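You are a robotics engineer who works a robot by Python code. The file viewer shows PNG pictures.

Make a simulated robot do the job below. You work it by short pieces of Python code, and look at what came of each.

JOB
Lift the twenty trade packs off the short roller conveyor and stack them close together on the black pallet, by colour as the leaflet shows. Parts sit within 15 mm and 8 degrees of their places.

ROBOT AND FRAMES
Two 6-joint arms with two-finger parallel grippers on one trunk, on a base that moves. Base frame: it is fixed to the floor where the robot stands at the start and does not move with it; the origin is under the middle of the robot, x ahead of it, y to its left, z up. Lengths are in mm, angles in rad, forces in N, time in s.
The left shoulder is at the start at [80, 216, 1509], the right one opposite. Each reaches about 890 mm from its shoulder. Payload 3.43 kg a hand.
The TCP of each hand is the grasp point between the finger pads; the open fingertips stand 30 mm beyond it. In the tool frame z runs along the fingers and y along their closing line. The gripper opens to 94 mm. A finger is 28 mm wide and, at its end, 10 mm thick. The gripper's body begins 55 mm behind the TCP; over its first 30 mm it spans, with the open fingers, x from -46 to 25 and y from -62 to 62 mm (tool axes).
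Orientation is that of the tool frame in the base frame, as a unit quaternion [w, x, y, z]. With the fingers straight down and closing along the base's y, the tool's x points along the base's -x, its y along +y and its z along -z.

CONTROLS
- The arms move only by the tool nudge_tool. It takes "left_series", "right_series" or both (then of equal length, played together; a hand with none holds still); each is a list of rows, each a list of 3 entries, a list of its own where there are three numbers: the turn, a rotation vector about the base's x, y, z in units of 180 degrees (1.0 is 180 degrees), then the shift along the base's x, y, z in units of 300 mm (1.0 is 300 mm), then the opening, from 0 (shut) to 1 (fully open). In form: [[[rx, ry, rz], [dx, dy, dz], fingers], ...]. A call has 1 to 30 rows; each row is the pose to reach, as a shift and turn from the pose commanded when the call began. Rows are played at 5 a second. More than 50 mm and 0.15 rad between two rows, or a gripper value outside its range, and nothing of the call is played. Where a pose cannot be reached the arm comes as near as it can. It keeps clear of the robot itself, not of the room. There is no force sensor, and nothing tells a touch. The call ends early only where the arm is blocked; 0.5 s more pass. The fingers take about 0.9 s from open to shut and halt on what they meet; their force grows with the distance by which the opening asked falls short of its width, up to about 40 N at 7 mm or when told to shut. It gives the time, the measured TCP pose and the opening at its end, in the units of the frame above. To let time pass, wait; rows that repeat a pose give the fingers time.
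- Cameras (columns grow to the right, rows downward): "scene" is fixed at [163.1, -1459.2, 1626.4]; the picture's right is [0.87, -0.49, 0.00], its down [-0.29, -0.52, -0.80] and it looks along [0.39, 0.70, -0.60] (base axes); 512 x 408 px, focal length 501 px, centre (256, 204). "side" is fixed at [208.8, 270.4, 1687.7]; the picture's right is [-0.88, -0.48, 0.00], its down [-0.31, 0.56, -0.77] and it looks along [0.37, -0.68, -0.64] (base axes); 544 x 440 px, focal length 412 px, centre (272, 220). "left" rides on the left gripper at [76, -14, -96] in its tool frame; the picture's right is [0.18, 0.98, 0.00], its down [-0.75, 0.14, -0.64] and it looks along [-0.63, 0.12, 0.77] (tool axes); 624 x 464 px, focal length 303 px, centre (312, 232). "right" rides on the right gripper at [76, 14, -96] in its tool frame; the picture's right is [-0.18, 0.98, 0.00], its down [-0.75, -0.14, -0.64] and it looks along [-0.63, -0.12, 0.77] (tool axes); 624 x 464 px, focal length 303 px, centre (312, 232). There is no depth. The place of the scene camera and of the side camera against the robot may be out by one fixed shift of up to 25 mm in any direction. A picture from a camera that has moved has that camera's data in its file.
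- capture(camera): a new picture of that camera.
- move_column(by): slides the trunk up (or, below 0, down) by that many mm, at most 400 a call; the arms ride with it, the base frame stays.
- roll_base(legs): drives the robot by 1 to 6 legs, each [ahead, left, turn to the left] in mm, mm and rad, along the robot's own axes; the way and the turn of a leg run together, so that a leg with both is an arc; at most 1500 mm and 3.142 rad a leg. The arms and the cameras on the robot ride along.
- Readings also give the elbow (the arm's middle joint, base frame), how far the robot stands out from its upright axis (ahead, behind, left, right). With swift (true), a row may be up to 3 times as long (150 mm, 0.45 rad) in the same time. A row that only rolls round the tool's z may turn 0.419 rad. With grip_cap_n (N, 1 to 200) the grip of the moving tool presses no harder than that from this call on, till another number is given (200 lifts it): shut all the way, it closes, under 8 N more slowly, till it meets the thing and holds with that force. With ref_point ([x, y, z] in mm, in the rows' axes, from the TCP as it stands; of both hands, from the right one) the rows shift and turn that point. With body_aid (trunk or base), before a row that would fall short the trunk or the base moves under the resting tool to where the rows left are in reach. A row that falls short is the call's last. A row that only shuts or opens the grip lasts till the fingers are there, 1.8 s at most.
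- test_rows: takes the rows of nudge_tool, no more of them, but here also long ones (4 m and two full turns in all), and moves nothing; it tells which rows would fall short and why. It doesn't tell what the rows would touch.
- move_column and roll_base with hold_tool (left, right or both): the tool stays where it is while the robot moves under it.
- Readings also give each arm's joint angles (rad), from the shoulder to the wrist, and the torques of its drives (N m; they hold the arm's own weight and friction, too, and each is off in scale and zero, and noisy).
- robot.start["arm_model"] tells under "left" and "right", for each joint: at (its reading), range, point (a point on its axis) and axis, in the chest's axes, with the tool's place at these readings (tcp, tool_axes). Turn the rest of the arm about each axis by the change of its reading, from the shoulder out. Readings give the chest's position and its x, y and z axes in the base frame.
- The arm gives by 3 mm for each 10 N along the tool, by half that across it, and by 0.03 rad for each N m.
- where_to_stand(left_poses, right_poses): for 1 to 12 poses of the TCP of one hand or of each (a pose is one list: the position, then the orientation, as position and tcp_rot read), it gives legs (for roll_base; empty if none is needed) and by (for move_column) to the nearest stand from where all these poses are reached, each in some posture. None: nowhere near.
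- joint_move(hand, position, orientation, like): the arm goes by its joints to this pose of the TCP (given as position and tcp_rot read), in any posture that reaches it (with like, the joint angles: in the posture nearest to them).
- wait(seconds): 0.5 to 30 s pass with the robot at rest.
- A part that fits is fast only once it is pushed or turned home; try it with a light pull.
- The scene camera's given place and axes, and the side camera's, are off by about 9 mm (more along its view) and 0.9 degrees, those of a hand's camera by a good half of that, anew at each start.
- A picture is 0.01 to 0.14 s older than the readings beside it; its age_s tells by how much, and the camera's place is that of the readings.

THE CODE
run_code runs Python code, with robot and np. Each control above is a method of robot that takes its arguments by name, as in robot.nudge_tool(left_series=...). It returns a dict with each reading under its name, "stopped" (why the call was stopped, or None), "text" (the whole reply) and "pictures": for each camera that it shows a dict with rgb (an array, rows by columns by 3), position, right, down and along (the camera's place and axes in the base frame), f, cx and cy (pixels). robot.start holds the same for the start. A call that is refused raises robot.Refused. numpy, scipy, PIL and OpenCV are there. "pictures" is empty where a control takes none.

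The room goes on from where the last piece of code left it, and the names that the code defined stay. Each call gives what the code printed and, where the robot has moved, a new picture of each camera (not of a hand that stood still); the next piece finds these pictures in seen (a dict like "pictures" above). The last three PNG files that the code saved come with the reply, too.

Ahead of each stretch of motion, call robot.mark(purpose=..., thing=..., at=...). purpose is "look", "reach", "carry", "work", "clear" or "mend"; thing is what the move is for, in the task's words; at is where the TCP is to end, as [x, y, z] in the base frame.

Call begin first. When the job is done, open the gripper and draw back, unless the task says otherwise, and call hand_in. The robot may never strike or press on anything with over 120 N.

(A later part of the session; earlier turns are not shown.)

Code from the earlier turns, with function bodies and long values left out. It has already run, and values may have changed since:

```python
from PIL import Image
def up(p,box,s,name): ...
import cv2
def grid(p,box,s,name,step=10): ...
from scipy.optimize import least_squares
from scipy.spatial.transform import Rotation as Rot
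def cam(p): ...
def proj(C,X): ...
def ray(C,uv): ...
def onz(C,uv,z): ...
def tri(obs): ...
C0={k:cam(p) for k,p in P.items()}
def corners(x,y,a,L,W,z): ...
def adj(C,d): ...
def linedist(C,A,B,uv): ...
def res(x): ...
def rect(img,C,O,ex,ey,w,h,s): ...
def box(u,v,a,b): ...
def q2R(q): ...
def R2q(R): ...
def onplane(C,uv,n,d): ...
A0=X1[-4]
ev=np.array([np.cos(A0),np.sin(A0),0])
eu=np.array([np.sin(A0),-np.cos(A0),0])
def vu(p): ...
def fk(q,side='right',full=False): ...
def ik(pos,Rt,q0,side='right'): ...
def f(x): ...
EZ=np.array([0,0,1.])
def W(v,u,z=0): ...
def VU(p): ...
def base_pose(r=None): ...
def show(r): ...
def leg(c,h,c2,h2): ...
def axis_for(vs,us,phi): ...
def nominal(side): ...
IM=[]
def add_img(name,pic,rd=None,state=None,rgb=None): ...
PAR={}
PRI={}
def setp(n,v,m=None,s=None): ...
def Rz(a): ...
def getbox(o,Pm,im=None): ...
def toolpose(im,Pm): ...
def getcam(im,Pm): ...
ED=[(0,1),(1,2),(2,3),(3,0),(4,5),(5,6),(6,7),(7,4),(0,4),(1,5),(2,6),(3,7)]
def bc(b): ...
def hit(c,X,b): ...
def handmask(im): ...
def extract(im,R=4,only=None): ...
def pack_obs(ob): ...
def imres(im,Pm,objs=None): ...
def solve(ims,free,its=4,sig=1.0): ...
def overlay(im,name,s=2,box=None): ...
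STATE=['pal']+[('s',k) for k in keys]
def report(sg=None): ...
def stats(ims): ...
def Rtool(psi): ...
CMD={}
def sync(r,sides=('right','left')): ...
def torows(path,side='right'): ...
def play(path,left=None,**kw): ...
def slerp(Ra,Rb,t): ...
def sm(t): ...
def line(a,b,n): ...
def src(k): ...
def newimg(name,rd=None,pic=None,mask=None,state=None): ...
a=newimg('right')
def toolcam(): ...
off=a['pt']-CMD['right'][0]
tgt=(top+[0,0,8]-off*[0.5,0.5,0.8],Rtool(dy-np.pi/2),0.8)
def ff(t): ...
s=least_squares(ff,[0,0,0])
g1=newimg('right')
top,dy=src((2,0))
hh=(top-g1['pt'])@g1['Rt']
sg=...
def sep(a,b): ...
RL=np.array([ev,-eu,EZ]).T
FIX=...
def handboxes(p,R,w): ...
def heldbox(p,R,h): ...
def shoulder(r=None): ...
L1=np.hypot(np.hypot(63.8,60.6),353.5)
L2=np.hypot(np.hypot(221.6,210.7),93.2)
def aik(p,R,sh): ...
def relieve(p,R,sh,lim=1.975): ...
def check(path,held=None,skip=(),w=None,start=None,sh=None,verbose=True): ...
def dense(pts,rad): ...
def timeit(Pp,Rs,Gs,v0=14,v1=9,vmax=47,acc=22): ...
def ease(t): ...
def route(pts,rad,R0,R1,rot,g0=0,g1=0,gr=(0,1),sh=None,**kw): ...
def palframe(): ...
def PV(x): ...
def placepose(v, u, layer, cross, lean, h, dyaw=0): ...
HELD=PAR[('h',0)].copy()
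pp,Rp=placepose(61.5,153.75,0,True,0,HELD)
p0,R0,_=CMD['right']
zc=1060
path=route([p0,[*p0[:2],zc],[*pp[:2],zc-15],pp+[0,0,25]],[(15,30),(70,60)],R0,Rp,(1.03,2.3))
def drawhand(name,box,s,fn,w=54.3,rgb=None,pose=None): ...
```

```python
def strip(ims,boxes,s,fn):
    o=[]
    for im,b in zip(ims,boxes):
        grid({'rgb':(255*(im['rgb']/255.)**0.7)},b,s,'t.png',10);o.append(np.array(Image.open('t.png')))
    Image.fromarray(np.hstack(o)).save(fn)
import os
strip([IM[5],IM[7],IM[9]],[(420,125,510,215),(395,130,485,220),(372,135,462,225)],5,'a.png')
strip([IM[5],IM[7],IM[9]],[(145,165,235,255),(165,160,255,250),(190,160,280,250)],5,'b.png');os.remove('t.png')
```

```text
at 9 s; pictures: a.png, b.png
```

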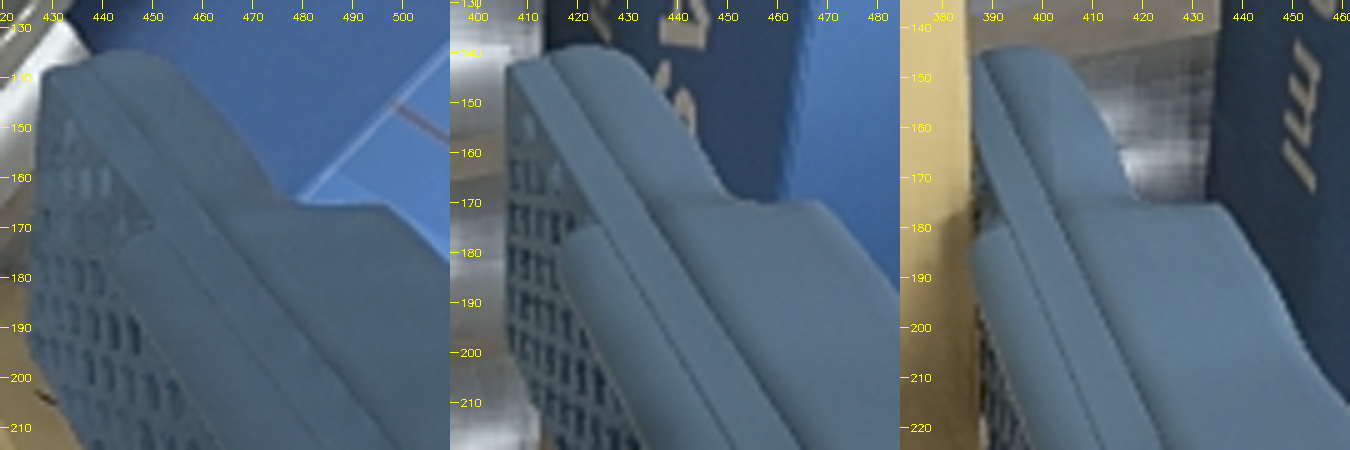

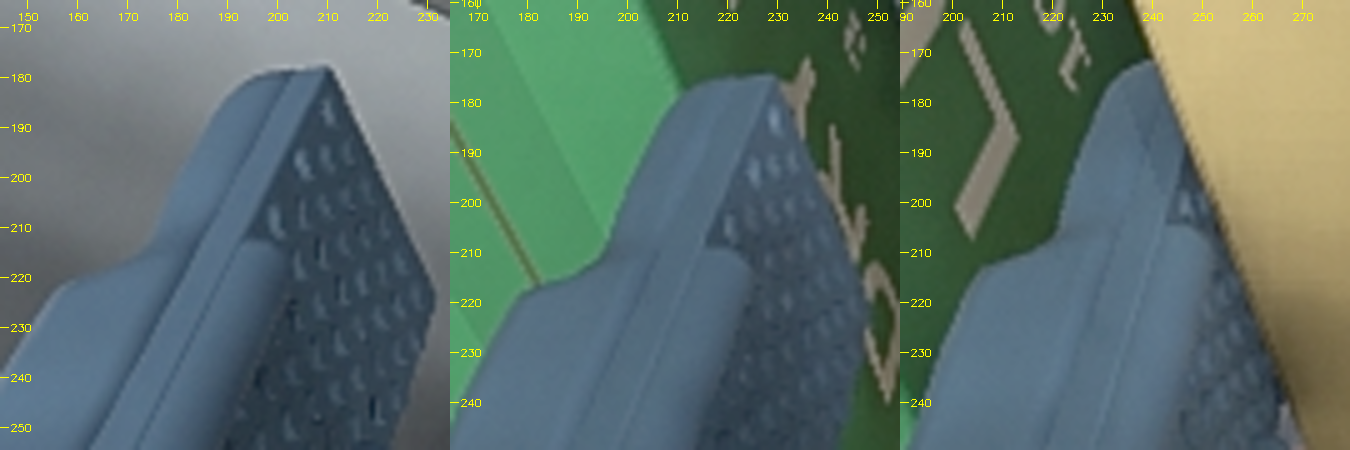

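```python
def ff(t):
    C=toolcam();C['c']=np.array([76,14,-96])+t[:3];d,zj,d2=t[3:]
    X=[];U=[]
    for w,a,b in((93.9,(450.5,170.5),(194,212.5)),(76.1,(424,175),(216,209)),(54.3,(393,180),(243,204.5))):
        X+=[[14,w/2+d,zj],[14,-w/2-d,zj]];U+=[a,b]
    for w,a,b in((93.9,(428.3,139.3),(210.5,178)),(76.1,(406.3,143),(229.3,174.8))):
        X+=[[14,w/2+d2,30],[14,-w/2-d2,30]];U+=[a,b]
    X+=[[-14,47+d2,30],[-14,-47-d2,30]];U+=[(425.5,195),(231.5,224)]
    return (proj(C,X)-np.array(U)-.5).ravel()
s=least_squares(ff,[0,0,0,0,0,0]);print(s.x.round(2),s.fun.round(1),np.sqrt(np.diag(np.linalg.inv(s.jac.T@s.jac)))*.7)
PRI['right']=(np.r_[s.x[:3],0,0,0],np.array([1.2,.7,1.5,.006,.006,.006]))
sg=solve(IM,list(PAR),its=3);report(sg);print(PAR[('h',0)].round(3),(src((2,0))[0]-toolpose(g1,PAR)[0])@g1['Rt'])
```

```text
[-2.24 -4.37  3.53  1.07  2.93  1.53] [-0.4 -0.1  0.2  0.3  0.1 -0.3 -0.2  0.2 -0.1 -0.1 -0.2  0.2 -0.  -0.3
  0.1 -0.   0.4 -0.1 -0.2 -0.1 -0.2 -0.5  0.7  1. ] [0.54969754 0.11657778 1.01714455 0.36845725 0.34779867 0.39387594]
dim [180.   55.9  98.6] zc [822.9]
pal [698.9 863.8 830.6] 0.34 [400.  319.9] [1.096 0.84  0.003 0.492 0.443 1.395]
scene [-4.1 26.5  1.9] [-0.0114 -0.0114  0.0164] [2.4 1.8 2.4]
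side [-17.9  12.5   3.8] [-0.0005  0.0054 -0.0022] [2.2 1.6 2.2]
right [-2.7 -4.3  2.5] [-0.0045  0.0027  0.0057] [0.7 0.4 1.2]
left [-2.1 -0.5  0.4] [ 0.0043 -0.0059 -0.0007] [1.1 1.  1.3]
[-9.6800e-01 -1.9900e-01  1.2887e+01  0.0000e+00 -2.0000e-03  0.0000e+00] [-0.15043499 -0.2719202  10.27454041]
at 9 s; pictures: none, as the robot has not moved
```

```python
HELD=np.array([-0.3,0,10.3,0,0,0])
pp,Rp=placepose(61.5,153.75,0,True,0,HELD);p0,R0,_=CMD['right']
robot.mark(purpose='carry',thing='tan trade pack',at=pp.tolist())
r=play([(p0+[0,0,12],R0,0),(p0+[0,0,30],R0,0)])
def inhand(im,ref):
    im['state']=[o for o in STATE]+[('h',ref)]
    for R in (5,3):
        im['obs']=pack_obs(extract(im,R));solve([im],[('h',ref),('i',im['id'])],its=3)
    print('held',PAR[('h',ref)].round(3),'pose corr',VU(PAR[('i',im['id'])][:3]).round(1))
g2=newimg('right');setp(('h',1),PAR[('h',0)],s=[2,.5,3,.02,.02,.02]);inhand(g2,1)
print(r['right_joint torques'])
```

```text
t 9.6 stopped None | tcp [800.5 456.6 962. ] w 54.3 | axis [ 147.8  531.7 1508.4] phi 39.11 sh [346. 649.] q [0.283, 0.401, 0.0, 1.215, -0.003, -1.62, -1.18]
   err vuz [-0.1  0.8 -1.5] [-0.0032 -0.0023  0.0021]
held [-9.670e-01 -2.650e-01  1.282e+01  1.000e-03 -3.000e-03  1.000e-03] pose corr [-0.2 -0.5  0.7]
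[0.03, 16.69, -0.09, 8.12, -0.03, -0.03, 0.02]
at 10 s; pictures: scene, right, side
```

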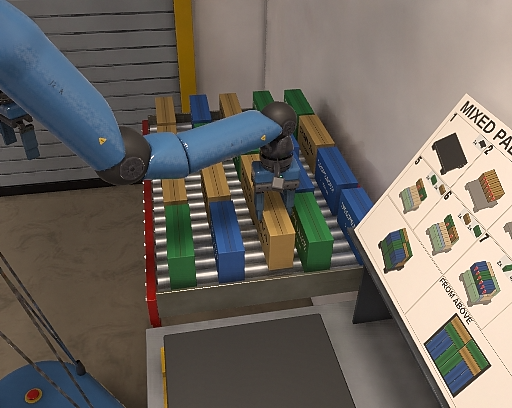

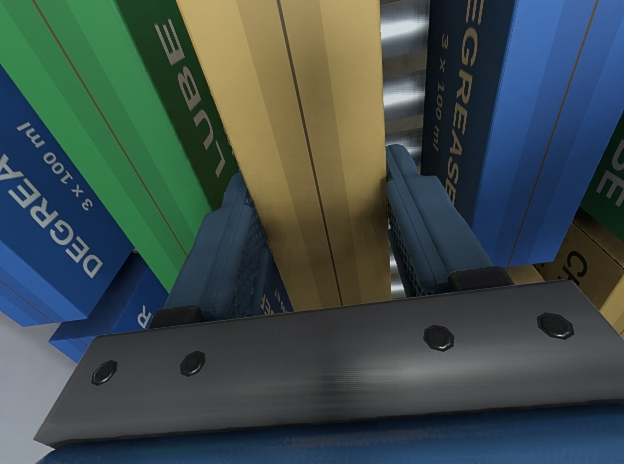

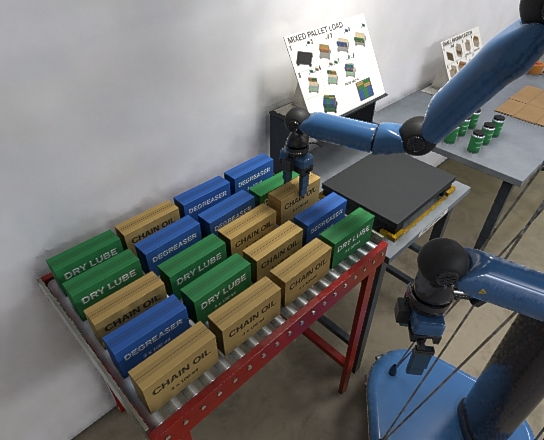

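```python
p0,R0,_=CMD['right']
path=route([p0,[*p0[:2],1062],[*pp[:2],1035],pp+[0,0,22]],[(22,45),(90,55)],R0,Rp,(1.0,2.25))
check(path,HELD)
r=play(path)
g3=newimg('right');setp(('h',2),PAR[('h',1)],s=[2,.5,3,.02,.02,.02]);inhand(g3,2);overlay(g3,'a.png')
```

```text
0 [801. 456. 987.] st 23 0.0 tilt 0.0 g 0.0 q6 1.70 D 587 j1 0.28 hand 23.7 ('s', (3, 0)) pack 14.8 ('s', (2, 1))
1 [ 801.  456. 1027.] st 41 0.0 tilt 0.0 g 0.0 q6 1.82 D 566 j1 0.28 hand 55.7 ('s', (3, 0)) pack 14.8 ('s', (2, 1))
2 [ 800.  462. 1053.] st 26 0.0 tilt 0.0 g 0.0 q6 1.90 D 552 j1 0.29 hand 88.7 ('s', (3, 0)) pack 17.8 ('s', (2, 1))
3 [ 798.  497. 1060.] st 36 0.06 tilt 0.0 g 0.0 q6 1.94 D 536 j1 0.36 hand 88.0 leaflet pack 31.0 ('s', (3, 0))
4 [ 794.  543. 1058.] st 47 0.09 tilt 0.0 g 0.0 q6 1.96 D 523 j1 0.45 hand 70.8 shelf pack 27.5 ('s', (3, 0))
5 [ 791.  590. 1056.] st 47 0.1 tilt 0.0 g 0.0 q6 1.96 D 513 j1 0.55 hand 56.2 shelf pack 25.3 ('s', (3, 0))
6 [ 788.  636. 1053.] st 47 0.11 tilt 0.0 g 0.0 q6 1.97 D 508 j1 0.66 hand 51.3 shelf pack 23.0 ('s', (3, 0))
7 [ 785.  683. 1051.] st 47 0.11 tilt 0.0 g 0.0 q6 1.96 D 508 j1 0.76 hand 54.5 shelf pack 35.4 shelf
8 [ 781.  730. 1049.] st 47 0.12 tilt 0.0 g 0.0 q6 1.95 D 511 j1 0.87 hand 58.5 shelf pack 31.0 shelf
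9 [ 778.  776. 1047.] st 47 0.12 tilt 0.0 g 0.0 q6 1.94 D 519 j1 0.97 hand 59.6 shelf pack 27.5 shelf
10 [ 775.  823. 1044.] st 47 0.12 tilt 0.0 g 0.0 q6 1.91 D 531 j1 1.07 hand 57.3 shelf pack 25.1 shelf
11 [ 771.  870. 1042.] st 47 0.12 tilt 0.0 g 0.0 q6 1.88 D 547 j1 1.16 hand 55.1 shelf pack 24.1 shelf
12 [ 768.  916. 1040.] st 47 0.12 tilt 0.0 g 0.0 q6 1.84 D 566 j1 1.25 hand 52.8 shelf pack 24.1 shelf
13 [ 765.  958. 1036.] st 42 0.13 tilt 0.0 g 0.0 q6 1.80 D 586 j1 1.32 hand 51.1 shelf pack 24.8 shelf
14 [ 763.  983. 1030.] st 26 0.14 tilt 0.0 g 0.0 q6 1.75 D 601 j1 1.36 hand 58.1 shelf pack 26.1 shelf
15 [ 762.  999. 1022.] st 18 0.14 tilt 0.0 g 0.0 q6 1.70 D 613 j1 1.38 hand 65.5 shelf pack 28.4 shelf
16 [ 761. 1012. 1010.] st 18 0.09 tilt 0.0 g 0.0 q6 1.64 D 626 j1 1.40 hand 65.0 shelf pack 31.5 shelf
17 [ 761. 1017.  979.] st 32 0.0 tilt 0.0 g 0.0 q6 1.53 D 644 j1 1.41 hand 68.4 shelf pack 33.3 shelf
18 [ 761. 1017.  961.] st 17 0.0 tilt 0.0 g 0.0 q6 1.46 D 652 j1 1.41 hand 68.6 shelf pack 22.0 pal
t 13.9 stopped None | tcp [ 761.8 1017.   958.4] w 54.3 | axis [ 148.9  531.7 1508. ] phi 39.11 sh [347. 649.] q [1.407, 0.642, 0.0, 0.803, 0.0, -1.449, -0.735]
   err vuz [ 0.7 -0.2 -3. ] [ 0.0033 -0.0046  0.0045]
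held [-9.6700e-01 -1.9900e-01  1.3091e+01  0.0000e+00 -5.0000e-03 -0.0000e+00] pose corr [ 0.9 -0.   0.4]
at 14 s; pictures: scene, right, side, a.png
```

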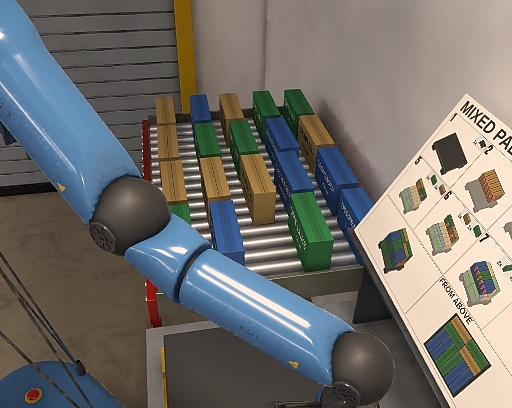

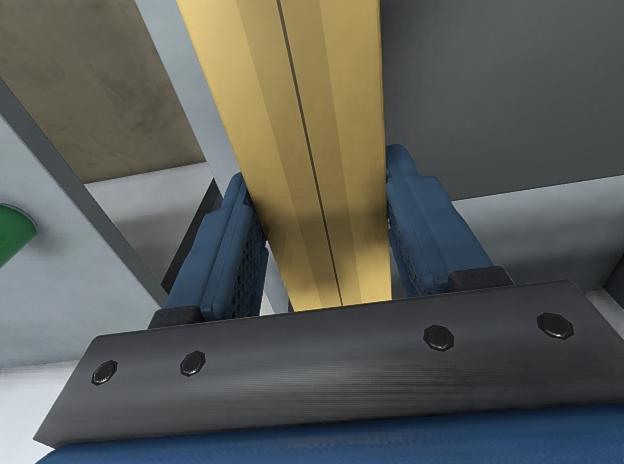

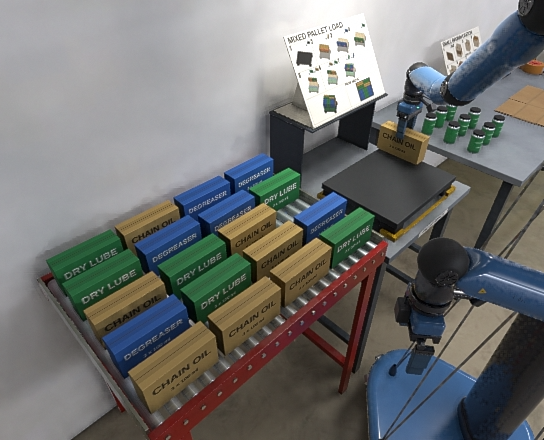

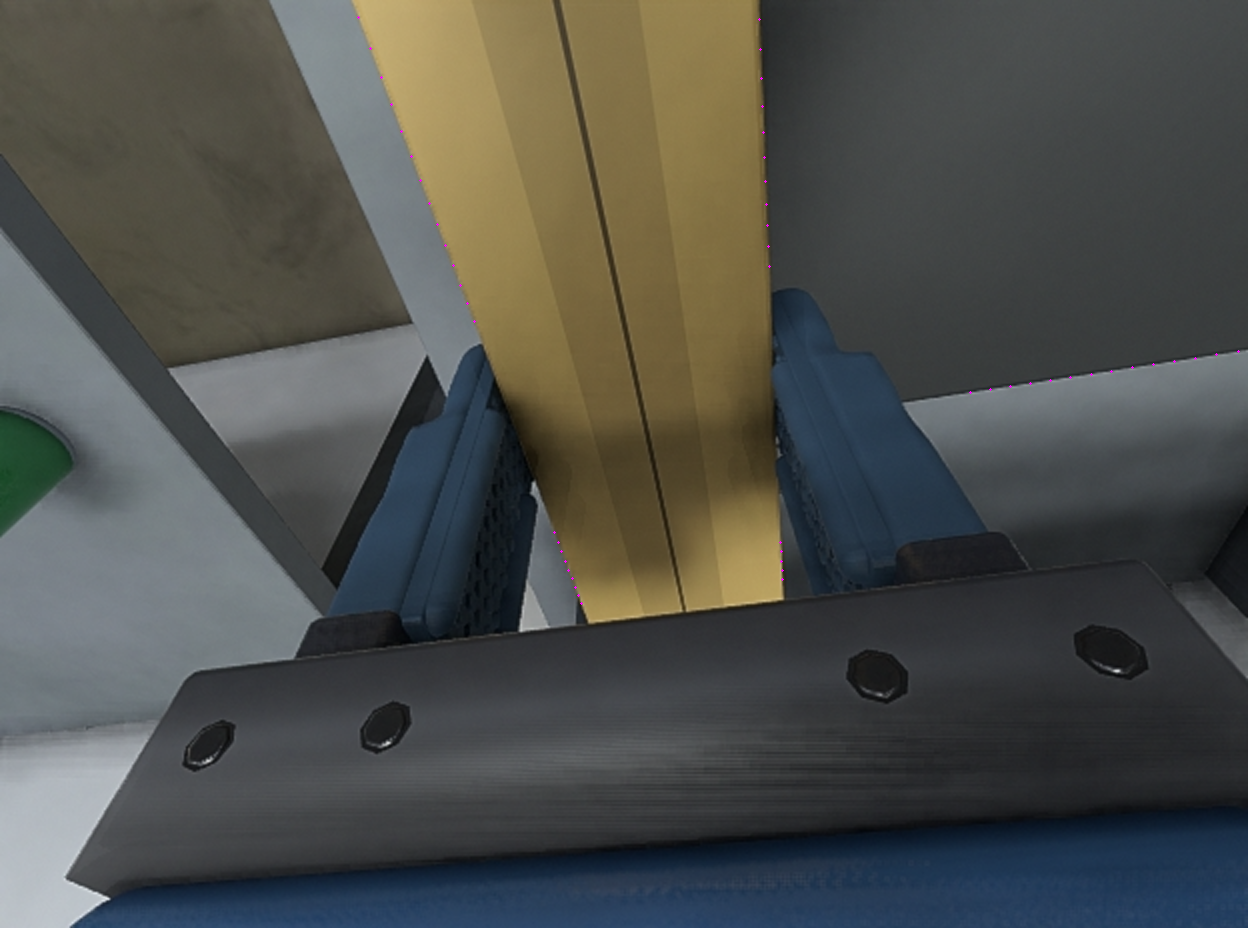

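```python
def setdown(im,pp,Rp,gopen=0.645,press=0.7,k=0.8):
    pt,Rt=toolpose(im,PAR);p0,R0,_=CMD['right']
    tp=pp+(p0-pt)*[k,k,1]-EZ*press
    e=Rot.from_matrix(R0@Rt.T).as_rotvec()*0.6;tR=Rot.from_rotvec(e).as_matrix()@Rp
    return [(p0+(tp-p0)*t,slerp(R0,tR,min(1,t*1.3)),0) for t in(.5,.88,1)]+[(tp,tR,gopen)]
r=play(setdown(g3,pp,Rp,0.68))
def addplaced(n,layer,v,u,cross):
    o,a,b=palframe();B=o+a*v+b*u;key=('p',n,layer);setp(key,[B[0],B[1],PAR['pal'][2]+(np.pi/2 if cross else 0)],s=[3,3,.02]);STATE.append(key);return key
g4=newimg('right');setp(('h',3),PAR[('h',2)],s=[2,1.5,3,.02,.02,.02]);inhand(g4,3);print(r['right_joint torques'])
k1=addplaced(1,0,61.5,153.75,True)
```

```text
t 15.5 stopped None | tcp [ 758.8 1017.8  938.8] w 64.4 | axis [ 146.9  530.8 1508.6] phi 39.11 sh [345. 648.] q [1.412, 0.665, 0.0, 0.7, -0.002, -1.363, -0.73]
   err vuz [-0.8 -0.3 -2.3] [ 0.0003 -0.001  -0.0019]
held [-9.6600e-01 -5.6200e-01  1.0067e+01  2.0000e-03 -1.0000e-03  0.0000e+00] pose corr [ 0.8 -0.   0.4]
[0.35, 17.31, -0.34, 6.86, -0.05, 0.06, -0.01]
at 15 s; pictures: scene, right, side
```

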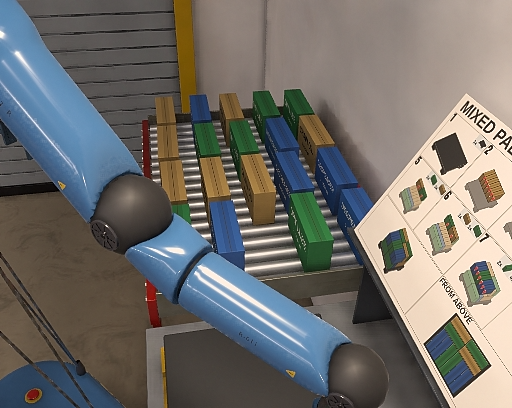

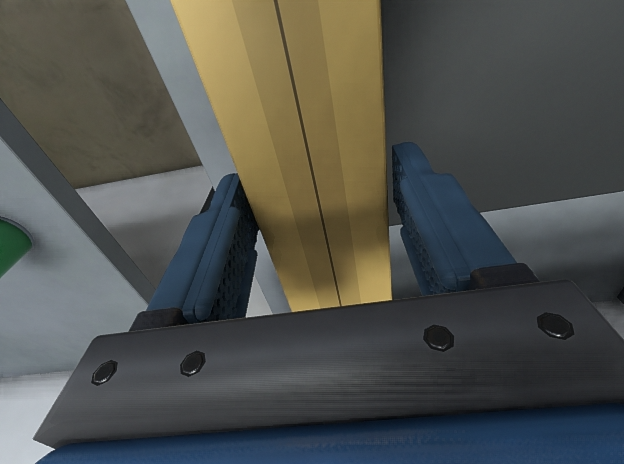

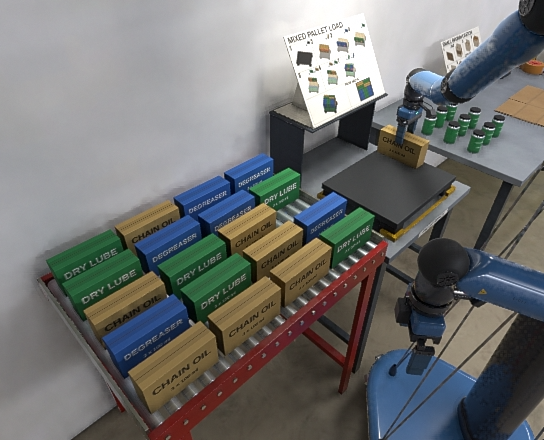

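```python
g4['state']=list(STATE);g4['obs']=pack_obs(extract(g4,3));del PAR[('h',3)]
solve([g4],[k1,('i',g4['id'])]);print(PV([*PAR[k1][:2],0]).round(1))
OFF=np.array([0,0,-2.5]);NH=[10]
def pickpath(k,zt=1005,up=True,start=None,sh=None,gdepth=8,gop=0.8):
    top,dy=src(k);p0,R0,g0=start or CMD['right'];R1=Rtool(dy-np.pi/2);p1=top+EZ*gdepth-OFF
    if up:
        z0=max(zt,p0[2]+62)
        path=route([p0,[*p0[:2],z0],[*p1[:2],zt],p1],[(z0-p0[2]-30,55),(70,42)],R0,R1,(0.85,2.3),g0,gop,(1.0,1.6),sh=sh)
    else:
        path=route([p0,[*p1[:2],max(zt,min(p0[2],1030))],p1],[(70,42)],R0,R1,(0,1.3),g0,gop,(0,.6),sh=sh)
    return path+[(p1,R1,0.0)]
def gripped(k):
    global HELD,HK
    im=newimg('right');STATE.remove(('s',k));NH[0]+=1;HK=NH[0]
    top,dy=src(k);hh=(top-im['pt'])@im['Rt'];setp(('h',HK),[hh[0],0,hh[2]+2.7,0,0,0],s=[.1,.7,3,.01,.01,.01]);inhand(im,HK)
    pt,Rt=toolpose(im,PAR);hh=(top-pt)@Rt;h=PAR[('h',HK)]
    HELD=np.array([hh[0],0,hh[2],0,0,h[5]]);print('HELD',HELD.round(3),'lateral',hh[1].round(1))
path=pickpath((1,1));check(path)
```

```text
[  61.5  154.5 -830.6]
0 [ 760. 1018.  963.] st 22 0.0 tilt 0.2 g 0.68 q6 1.46 D 652 j1 1.41 hand 3.7 ('p', 1, 0)
1 [ 759. 1010.  992.] st 30 0.0 tilt 0.2 g 0.68 q6 1.59 D 632 j1 1.40 hand 18.6 ('p', 1, 0)
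2 [ 757.  990. 1002.] st 22 0.12 tilt 0.1 g 0.68 q6 1.66 D 615 j1 1.38 hand 38.1 ('p', 1, 0)
3 [ 754.  952. 1005.] st 39 0.09 tilt 0.1 g 0.7 q6 1.72 D 590 j1 1.32 hand 44.5 ('p', 1, 0)
4 [ 749.  907. 1005.] st 45 0.06 tilt 0.1 g 0.71 q6 1.77 D 566 j1 1.25 hand 46.0 ('p', 1, 0)
5 [ 745.  862. 1005.] st 45 0.07 tilt 0.1 g 0.72 q6 1.81 D 543 j1 1.17 hand 59.6 ('p', 1, 0)
6 [ 741.  816. 1005.] st 45 0.07 tilt 0.1 g 0.73 q6 1.83 D 524 j1 1.08 hand 67.9 shelf
7 [ 737.  771. 1005.] st 45 0.07 tilt 0.1 g 0.74 q6 1.85 D 508 j1 0.99 hand 69.6 shelf
8 [ 733.  726. 1005.] st 45 0.07 tilt 0.1 g 0.76 q6 1.86 D 496 j1 0.88 hand 71.5 shelf
9 [ 729.  681. 1005.] st 45 0.07 tilt 0.1 g 0.77 q6 1.87 D 488 j1 0.77 hand 73.9 shelf
10 [ 725.  636. 1005.] st 45 0.08 tilt 0.1 g 0.78 q6 1.87 D 484 j1 0.65 hand 76.6 shelf
11 [ 721.  591. 1005.] st 45 0.08 tilt 0.1 g 0.79 q6 1.87 D 484 j1 0.53 hand 53.5 ('s', (1, 0))
12 [ 717.  545. 1005.] st 45 0.08 tilt 0.1 g 0.8 q6 1.87 D 488 j1 0.41 hand 53.5 ('s', (1, 0))
13 [ 713.  500. 1005.] st 45 0.08 tilt 0.1 g 0.8 q6 1.86 D 496 j1 0.30 hand 53.5 ('s', (0, 0))
14 [ 709.  455. 1005.] st 45 0.07 tilt 0.1 g 0.8 q6 1.85 D 509 j1 0.20 hand 53.5 ('s', (0, 0))
15 [ 704.  410. 1005.] st 45 0.07 tilt 0.1 g 0.8 q6 1.83 D 525 j1 0.10 hand 53.5 ('s', (0, 0))
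16 [ 700.  365. 1005.] st 45 0.07 tilt 0.0 g 0.8 q6 1.81 D 544 j1 0.01 hand 53.6 ('s', (1, 1))
17 [ 696.  320. 1005.] st 45 0.07 tilt 0.0 g 0.8 q6 1.77 D 566 j1 -0.07 hand 53.4 ('s', (0, 1))
18 [ 693.  287. 1000.] st 33 0.12 tilt 0.0 g 0.8 q6 1.72 D 587 j1 -0.12 hand 48.5 ('s', (1, 1))
19 [692. 270. 991.] st 19 0.14 tilt 0.0 g 0.8 q6 1.68 D 601 j1 -0.15 hand 40.0 ('s', (2, 1))
20 [691. 260. 978.] st 17 0.11 tilt 0.0 g 0.8 q6 1.62 D 614 j1 -0.16 hand 26.7 ('s', (1, 1))
21 [691. 257. 948.] st 30 0.0 tilt 0.0 g 0.8 q6 1.51 D 631 j1 -0.16 hand 9.6 ('s', (1, 1))
22 [691. 257. 932.] st 16 0.0 tilt 0.0 g 0.8 q6 1.45 D 641 j1 -0.16 hand 9.6 ('s', (1, 1))
23 [691. 257. 932.] st 0 0.0 tilt 0.0 g 0.0 q6 1.45 D 641 j1 -0.16 hand -0.8 ('s', (1, 1))
at 15 s; pictures: none, as the robot has not moved
```

```python
def dopick(k,name,path,nclear=2):
    robot.mark(purpose='reach',thing=name+' trade pack',at=path[-1][0].tolist())
    r=play(path);gripped(k);return r
r=dopick((1,1),'tan',path)
def placed_report():
    for o in STATE:
        if o[0]=='p' and o!='pal':
            p=PAR[o];d=np.degrees(p[2]-PAR['pal'][2]);print(o[1:],PV([p[0],p[1],0])[:2].round(1),round((d+45)%90-45,2),end=' | ')
    print()
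def sidefit(free=None,name='side',show=None):
    im=newimg(name,state=STATE);free=free or [o for o in STATE if o[0]=='p' and o!='pal']
    keep={k:PAR[k].copy() for k in free}
    for R in(2.5,2):
        im['obs']=pack_obs(extract(im,R,only=free));solve([im],free,its=3)
    print(name,'view:',end=' ');placed_report()
    if show: overlay(im,*show)
    IM.pop()
    for k in free: PAR[k]=keep[k]
sidefit(show=('a.png',6,(310,110,480,240)))
```

```text
t 21.7 stopped None | tcp [689.9 259.4 930.3] w 54.4 | axis [ 147.2  530.9 1508.6] phi 39.11 sh [345. 648.] q [-0.162, 0.515, 0.0, 0.932, 0.0, -1.452, -0.74]
   err vuz [-0.7  2.3 -1.6] [-0.0021 -0.004   0.0024]
held [-1.5340e+00 -1.8200e-01  1.1917e+01  0.0000e+00 -3.0000e-03 -1.0000e-03] pose corr [-0.9 -0.   0.4]
HELD [-1.478e+00  0.000e+00  9.422e+00  0.000e+00  0.000e+00 -1.000e-03] lateral -1.3
side view: (1, 0) [ 61.9 156.4] -0.13 |
at 22 s; pictures: scene, right, side, a.png
```

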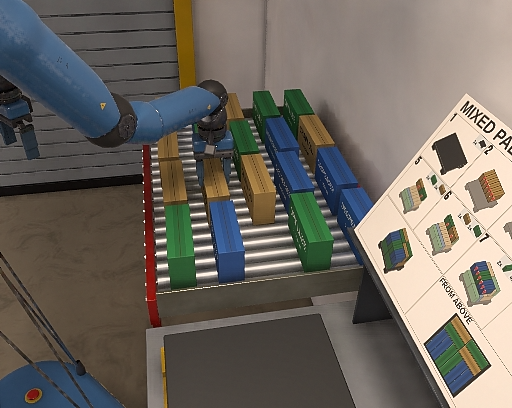

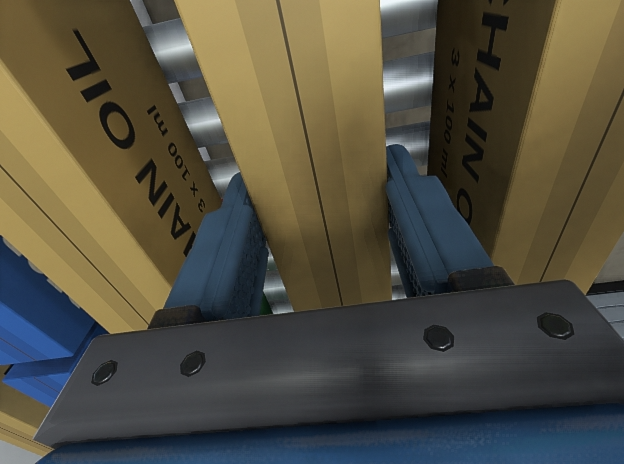

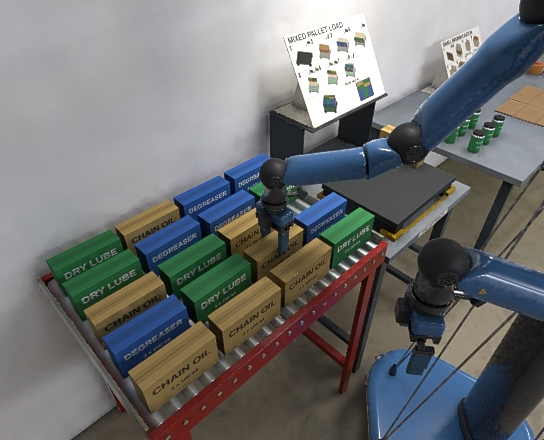

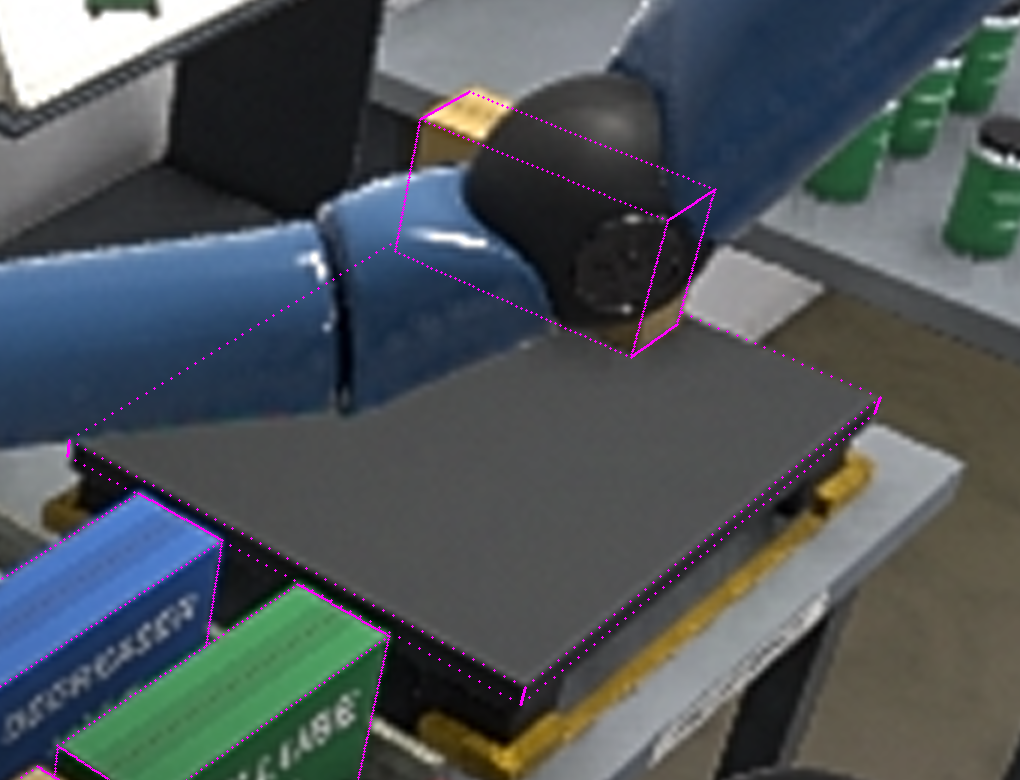

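```python
LEAN=np.radians(7.5)
def carrypath(pp,Rp,out=None,zc=1058,zend=None,hov=22,side=30,start=None,sh=None,lift=True,rot=None):
    p0,R0,_=start or CMD['right'];out=np.zeros(3) if out is None else out
    p3=pp-Rp[:,2]*hov+out*2-OFF;zend=zend or pp[2]+95
    p2=pp+EZ*(zend-pp[2])+out*side
    if lift: return route([p0,[*p0[:2],zc],p2,p3],[(20,45),(80,50)],R0,Rp,rot or(1.0,2.1),sh=sh)
    return route([p0,p2,p3],[(80,50)],R0,Rp,rot or(0,1.1),sh=sh)
def summary(path,held=None,**kw):
    import io,contextlib
    f=io.StringIO()
    with contextlib.redirect_stdout(f): check(path,held,**kw)
    print(f.getvalue().replace("'",'').replace(', ',','))
o_,a_,b_=palframe()
TG=(61.5,92.5,0,True,LEAN);pp,Rp=placepose(*TG,HELD)
path=carrypath(pp,Rp,-b_);summary(path,HELD)
```

```text
0 [691. 257. 955.] st 23 0.0 tilt 0.0 g 0.0 q6 1.54 D 628 j1 -0.16 hand 33.8 (s,(0,1)) pack 14.3 (s,(1,2))
1 [691. 257. 997.] st 43 0.0 tilt 0.0 g 0.0 q6 1.68 D 605 j1 -0.16 hand 38.8 (s,(0,1)) pack 14.3 (s,(1,2))
2 [ 691.  257. 1035.] st 38 0.0 tilt 0.0 g 0.0 q6 1.79 D 587 j1 -0.16 hand 65.0 (s,(0,1)) pack 14.3 (s,(1,2))
3 [ 692.  270. 1053.] st 22 0.0 tilt 0.0 g 0.0 q6 1.86 D 571 j1 -0.14 hand 93.0 (s,(0,1)) pack 15.0 (s,(1,0))
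4 [ 696.  311. 1056.] st 41 0.09 tilt 0.5 g 0.0 q6 1.91 D 546 j1 -0.09 hand 103.6 (s,(2,1)) pack 25.6 (s,(1,0))
5 [ 701.  357. 1055.] st 46 0.09 tilt 0.9 g 0.0 q6 1.95 D 523 j1 -0.01 hand 196.1 stop pack 25.1 (s,(1,0))
6 [ 706.  403. 1053.] st 46 0.1 tilt 1.4 g 0.0 q6 1.97 D 503 j1 0.08 hand 100.8 (s,(1,0)) pack 22.8 (s,(1,0))
7 [ 711.  449. 1052.] st 46 0.11 tilt 2.1 g 0.0 q6 1.97 D 484 j1 0.17 hand 98.8 (s,(1,0)) pack 20.5 (s,(1,0))
8 [ 716.  495. 1050.] st 46 0.11 tilt 2.9 g 0.0 q6 1.97 D 470 j1 0.27 hand 96.8 (s,(1,0)) pack 19.0 (s,(1,0))
9 [ 720.  542. 1049.] st 46 0.12 tilt 3.5 g 0.0 q6 1.97 D 461 j1 0.38 hand 94.9 (s,(1,0)) pack 17.3 (s,(1,0))
10 [ 725.  588. 1047.] st 46 0.12 tilt 3.9 g 0.0 q6 1.97 D 458 j1 0.49 hand 84.9 shelf pack 15.7 (s,(1,0))
11 [ 730.  634. 1046.] st 46 0.12 tilt 4.3 g 0.0 q6 1.97 D 460 j1 0.61 hand 80.5 shelf pack 29.1 (s,(1,0))
12 [ 735.  680. 1044.] st 46 0.12 tilt 4.8 g 0.0 q6 1.96 D 465 j1 0.72 hand 77.8 shelf pack 58.6 shelf
13 [ 740.  726. 1042.] st 46 0.12 tilt 5.4 g 0.0 q6 1.94 D 474 j1 0.83 hand 75.9 shelf pack 50.9 shelf
14 [ 745.  772. 1041.] st 46 0.11 tilt 5.9 g 0.0 q6 1.91 D 487 j1 0.94 hand 75.3 shelf pack 44.4 shelf
15 [ 749.  818. 1039.] st 46 0.11 tilt 6.3 g 0.0 q6 1.88 D 503 j1 1.04 hand 77.5 shelf pack 39.2 shelf
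16 [ 754.  860. 1036.] st 43 0.12 tilt 6.8 g 0.0 q6 1.84 D 523 j1 1.12 hand 83.6 shelf pack 35.7 shelf
17 [ 756.  887. 1030.] st 27 0.14 tilt 7.4 g 0.0 q6 1.80 D 538 j1 1.16 hand 83.1 (p,1,0) pack 35.6 shelf
18 [ 759.  914. 1014.] st 31 0.04 tilt 7.5 g 0.0 q6 1.73 D 559 j1 1.21 hand 64.3 (p,1,0) pack 34.2 (p,1,0)
19 [759. 931. 982.] st 37 0.0 tilt 7.5 g 0.0 q6 1.62 D 585 j1 1.24 hand 29.8 (p,1,0) pack 16.6 (p,1,0)
20 [759. 937. 966.] st 17 0.0 tilt 7.5 g 0.0 q6 1.56 D 597 j1 1.25 hand 13.1 (p,1,0) pack 10.9 (p,1,0)
at 22 s; pictures: none, as the robot has not moved
```

```python
def preplace(fn=None):
    im=newimg('right');NH[0]+=1;hk=NH[0];setp(('h',hk),PAR[('h',HK)],s=[.1,.7,2,.02,.02,.01]);im['state']=STATE+[('h',hk)]
    pl=[o for o in STATE if o[0]=='p' and o!='pal']
    for o in pl: PRI[o]=(PAR[o].copy(),np.array([.8,.8,.006]) if o!=pl[-1] else np.array([1.5,1.5,.012]))
    for R in (5,3):
        im['obs']=pack_obs(extract(im,R));solve([im],[('h',hk),('i',im['id'])]+pl,its=3)
    rv=np.concatenate(list(imres(im,PAR).values()))
    print('held',PAR[('h',hk)].round(3),'pose corr',VU(PAR[('i',im['id'])][:3]).round(1),'fit',len(rv),np.median(np.abs(rv)).round(2),(np.abs(rv)<1).mean().round(2));placed_report()
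    if fn: overlay(im,fn)
    return im
robot.mark(purpose='carry',thing='tan trade pack',at=pp.tolist())
r=play(path);im=preplace('a.png')
```

```text
t 26.4 stopped None | tcp [762.4 937.9 963.6] w 54.4 | axis [ 148.1  532.1 1508.9] phi 39.11 sh [346. 649.] q [1.248, 0.393, 0.0, 1.232, -0.108, -1.555, -0.576]
   err vuz [ 3.   1.2 -2. ] [ 0.0033 -0.001   0.0029]
held [-1.5340e+00 -2.0800e-01  1.1553e+01  1.0000e-03 -5.0000e-03 -1.0000e-03] pose corr [ 0.3 -0.4 -0.2] fit 62 0.09 0.98
(1, 0) [ 62.2 155.8] -0.25 |
at 26 s; pictures: scene, right, side, a.png
```

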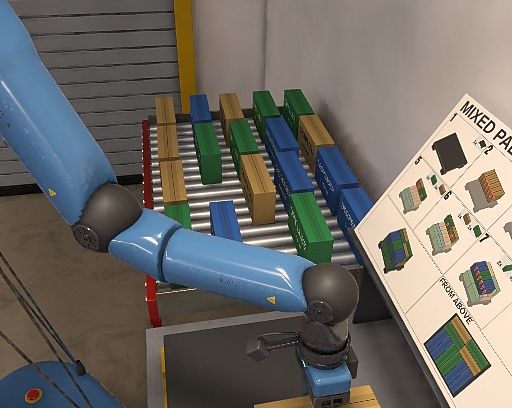

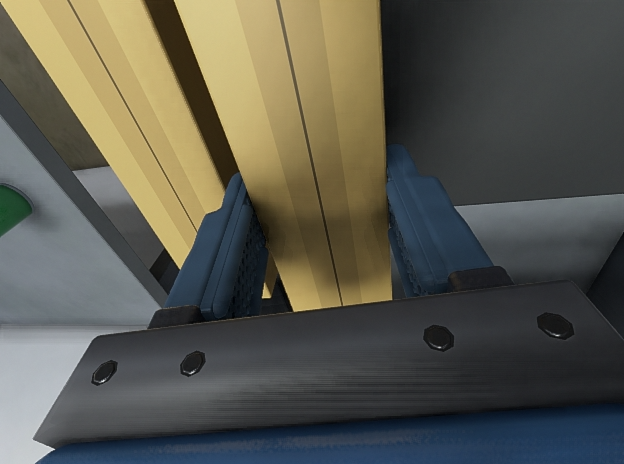

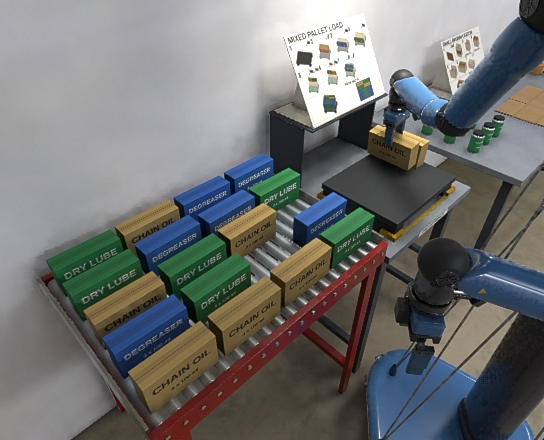

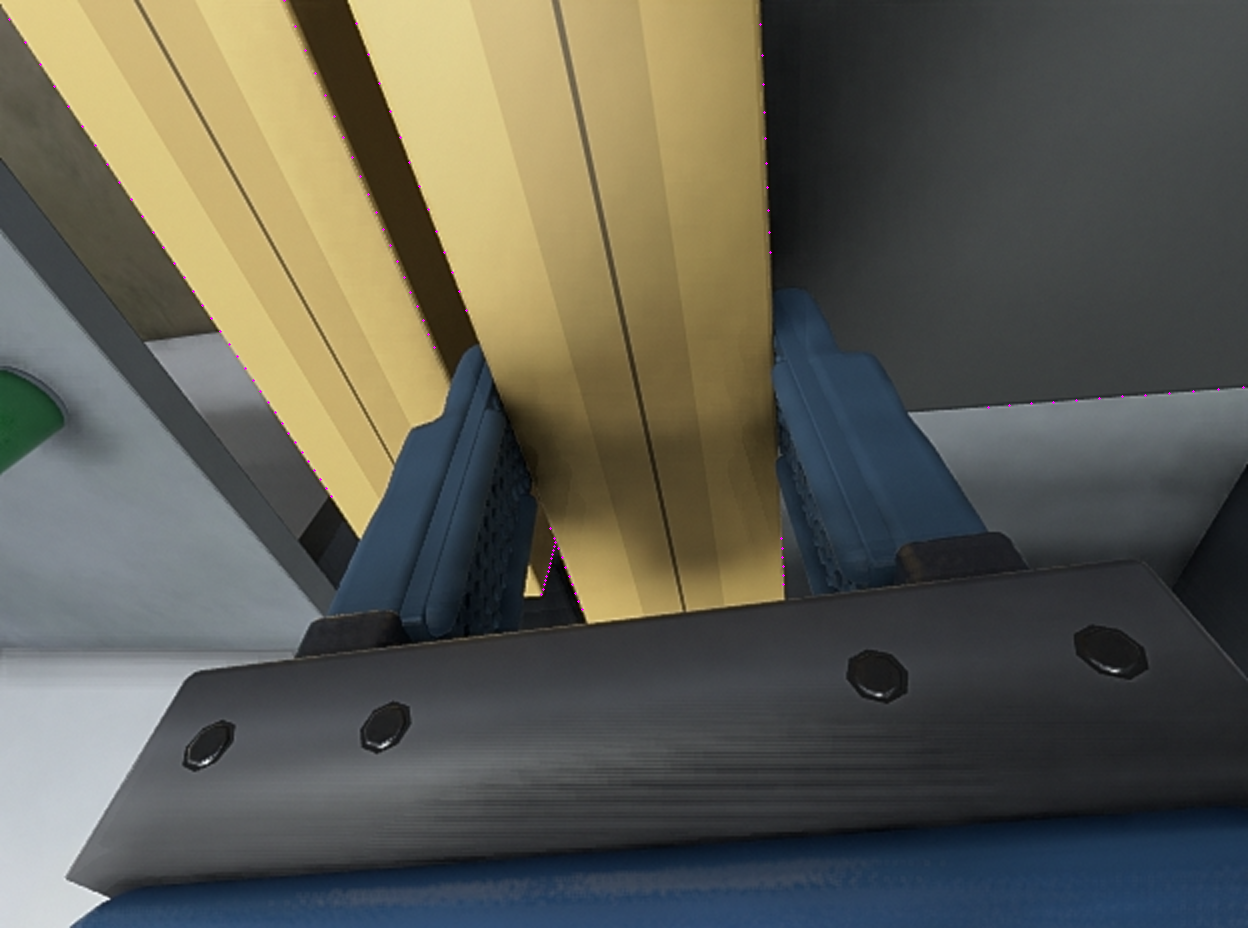

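```python
TG=(61.8,93.8,0,True,LEAN);pp,Rp=placepose(*TG,HELD)
path=setdown(im,pp,Rp);summary(path,HELD)
r=play(path)
k2=addplaced(2,*[TG[i] for i in(2,0,1,3)])
p0,R0,g0=CMD['right'];robot.mark(purpose='clear',thing='tan trade pack',at=(p0+EZ*50).tolist())
pic=robot.capture(camera='right')['pictures']['right'];Image.fromarray(np.array(pic['rgb'])).save('a.png')
r=play([(p0+EZ*z,R0,g0) for z in(8,20,35,50)])
def after(fn=None):
    im=newimg('right');pl=[o for o in STATE if o[0]=='p' and o!='pal']
    for o in pl: PRI[o]=(PAR[o].copy(),np.array([.8,.8,.006]) if o!=pl[-1] else np.array([3,3,.02]))
    for R in (7,4,3):
        im['obs']=pack_obs(extract(im,R));solve([im],[('i',im['id'])]+pl,its=3)
    placed_report()
    if fn: overlay(im,fn)
after('b.png')
```

```text
0 [759. 940. 954.] st 12 0.0 tilt 7.6 g 0 q6 1.52 D 603 j1 1.25 hand 10.4 (p,1,0) pack 9.0 (p,1,0)
1 [758. 943. 945.] st 9 0.0 tilt 7.6 g 0 q6 1.49 D 609 j1 1.26 hand 7.9 (p,1,0) pack 3.8 pal
2 [758. 943. 942.] st 3 0.0 tilt 7.6 g 0 q6 1.48 D 611 j1 1.26 hand 7.1 (p,1,0) pack 1.1 pal
3 [758. 943. 942.] st 0 0.0 tilt 7.6 g 0.65 q6 1.48 D 611 j1 1.26 hand 4.0 (p,1,0) pack 1.1 pal

t 27.9 stopped None | tcp [758.6 944.2 940.7] w 60.5 | axis [ 146.7  532.  1508.5] phi 39.1 sh [344. 649.] q [1.258, 0.401, 0.0, 1.143, -0.113, -1.466, -0.567]
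   err vuz [ 0.9  0.8 -1.7] [-0.0037  0.0048 -0.0056]
t 29.1 stopped None | tcp [759.  945.1 991. ] w 60.5 | axis [ 146.8  531.6 1508.5] phi 39.11 sh [345. 649.] q [1.26, 0.393, 0.0, 1.314, -0.112, -1.628, -0.588]
   err vuz [ 1.3  1.7 -1.4] [-0.0038  0.0045 -0.0016]
(1, 0) [ 62.6 156.3] -0.32 | (2, 0) [62.2 92. ] -0.65 |
at 29 s; pictures: scene, right, side, a.png, b.png
```

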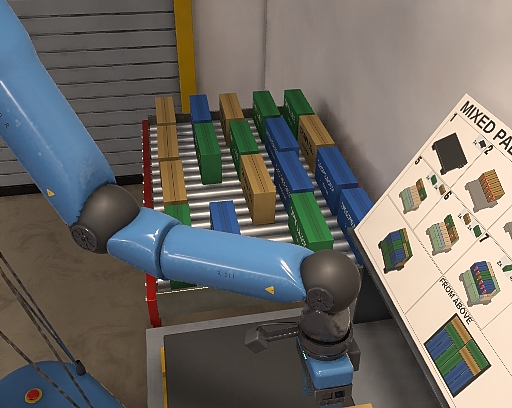

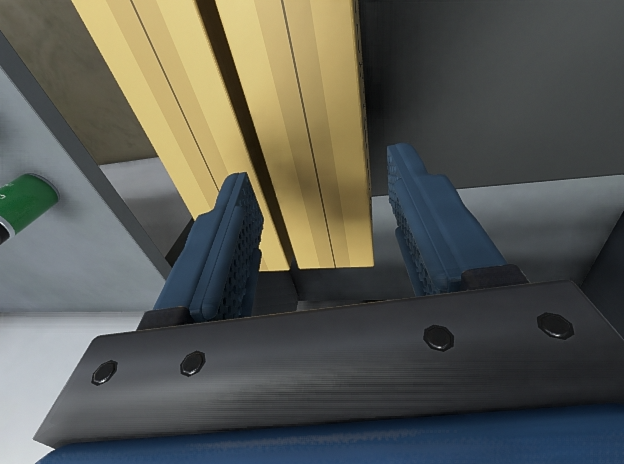

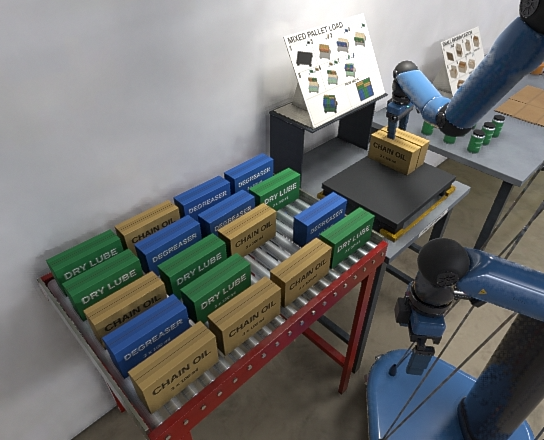

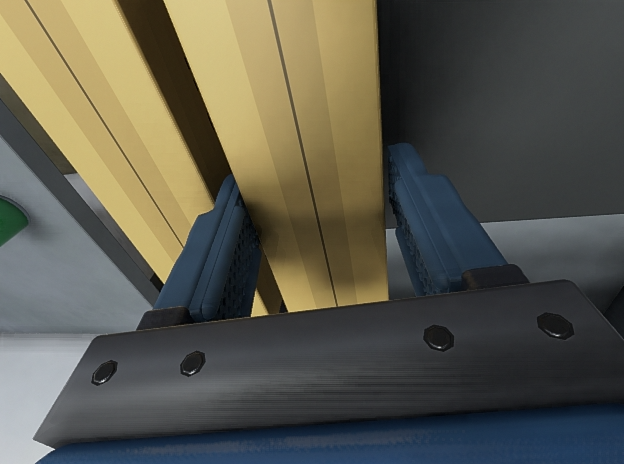

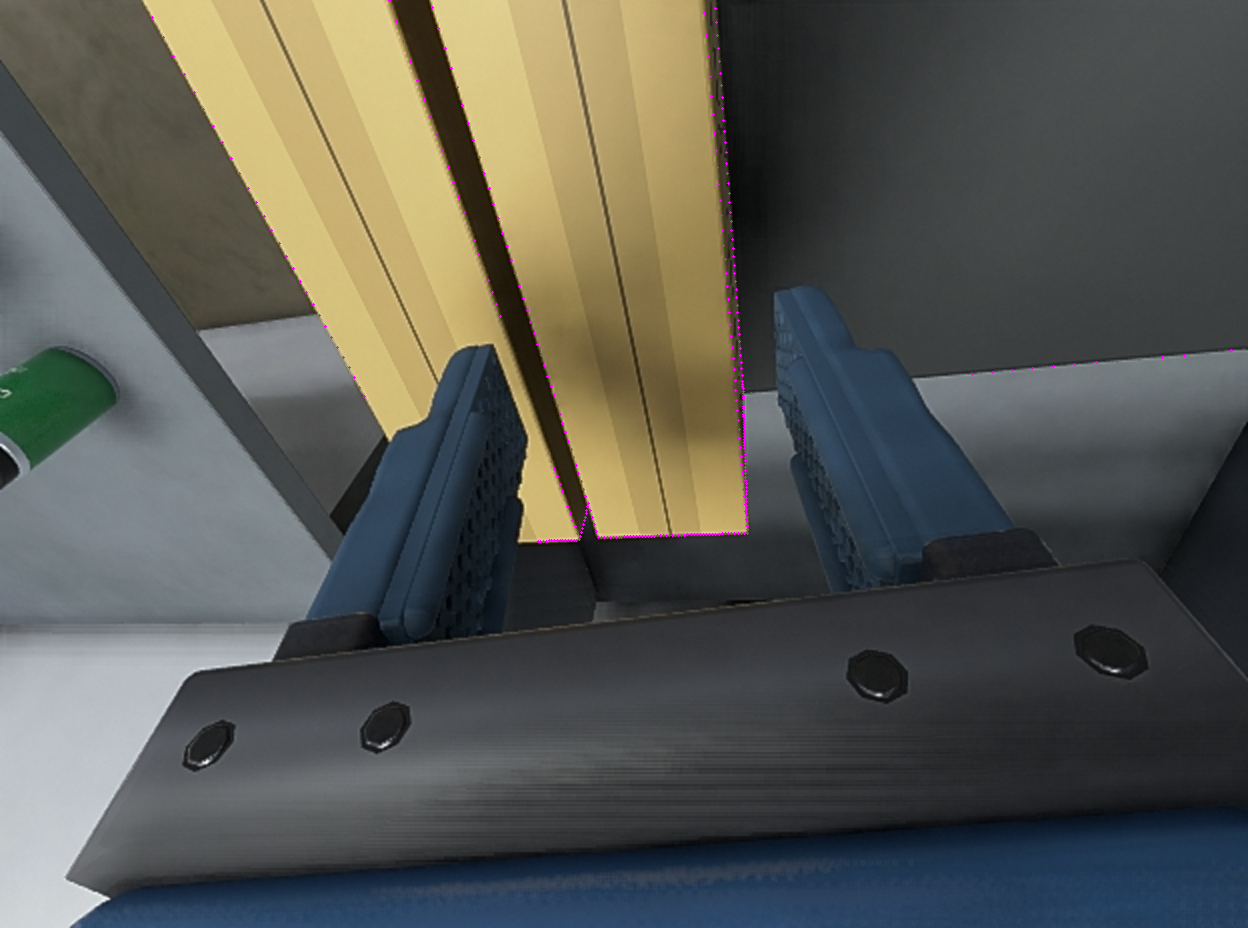

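```python
OFF=W(0.7,1,-2.0)
def brief(path,held=None,minh=2.0,minp=4,**kw):
    import io,contextlib,re
    f=io.StringIO()
    with contextlib.redirect_stdout(f): check(path,held,**kw)
    Ls=f.getvalue().strip().split('\n');gt=lambda k:[float(re.search(k+r' (-?[\d.]+)',l).group(1)) for l in Ls]
    hd=gt('hand');print('rows',len(Ls),'Dmax',max(gt(' D')),'j1',min(gt('j1')),max(gt('j1')),'tiltmax',max(gt('tilt')),'hand',[int(min(x,99)) for x in hd],*(('pack',[int(min(x,99)) for x in gt('pack')]) if held is not None else ()))
    hd=[x for x,(p,R,g) in zip(hd,path) if held is not None or g>0]
    assert min(hd)>=minh and (held is None or min(gt('pack'))>=minp),f.getvalue()
    t=robot.test_rows(right_series=torows(path))['text'] if 'start' not in kw else 'every row is in reach'
    assert 'every row is in reach' in t,t
path=pickpath((0,1),up=False,zt=1000);brief(path)
r=dopick((0,1),'tan',path)
TG=(61.5,31.5,0,True,LEAN);pp,Rp=placepose(*TG,HELD)
path=carrypath(pp,Rp,-b_);brief(path,HELD)
robot.mark(purpose='carry',thing='tan trade pack',at=pp.tolist())
r=play(path);im=preplace('a.png')
```

```text
rows 21 Dmax 591.0 j1 -0.34 1.23 tiltmax 7.5 hand [32, 38, 42, 65, 99, 99, 99, 40, 41, 42, 42, 43, 44, 45, 45, 41, 34, 24, 8, 8, -1]
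t 35.3 stopped None | tcp [588.1 258.9 928.7] w 54.3 | axis [ 147.   531.4 1508.5] phi 39.11 sh [345. 648.] q [-0.333, 0.295, 0.0, 1.274, -0.003, -1.567, -0.565]
   err vuz [ 2.1  1.2 -2.7] [-0.0023  0.0032  0.0009]
held [ 4.5900e-01 -2.2600e-01  1.1332e+01  0.0000e+00  1.0000e-03  0.0000e+00] pose corr [-0.9 -0.7  0.3]
HELD [1.127 0.    8.325 0.    0.    0.   ] lateral -0.0
rows 20 Dmax 577.0 j1 -0.34 1.13 tiltmax 7.5 hand [76, 99, 99, 99, 99, 99, 98, 96, 94, 93, 92, 99, 99, 97, 88, 86, 82, 63, 28, 11] pack [16, 16, 16, 16, 25, 22, 20, 18, 17, 17, 15, 14, 53, 70, 56, 45, 41, 32, 15, 9]
t 40.0 stopped None | tcp [761.  878.8 964.4] w 0.0 | axis [ 146.8  531.5 1508.5] phi 39.11 sh [345. 649.] q [1.136, 0.3, 0.0, 1.368, -0.119, -1.607, -0.466]
   err vuz [0.1 3.8 0.4] [-0.0027  0.0004 -0.0023]
held [ 4.590e-01  2.770e-01  1.278e+01 -4.000e-03  3.000e-03 -1.000e-03] pose corr [ 0.8 -1.  -0.6] fit 49 0.25 0.94
(1, 0) [ 62.8 156.8] -0.43 | (2, 0) [62.2 93.8] -0.55 |
at 40 s; pictures: scene, right, side, a.png
```

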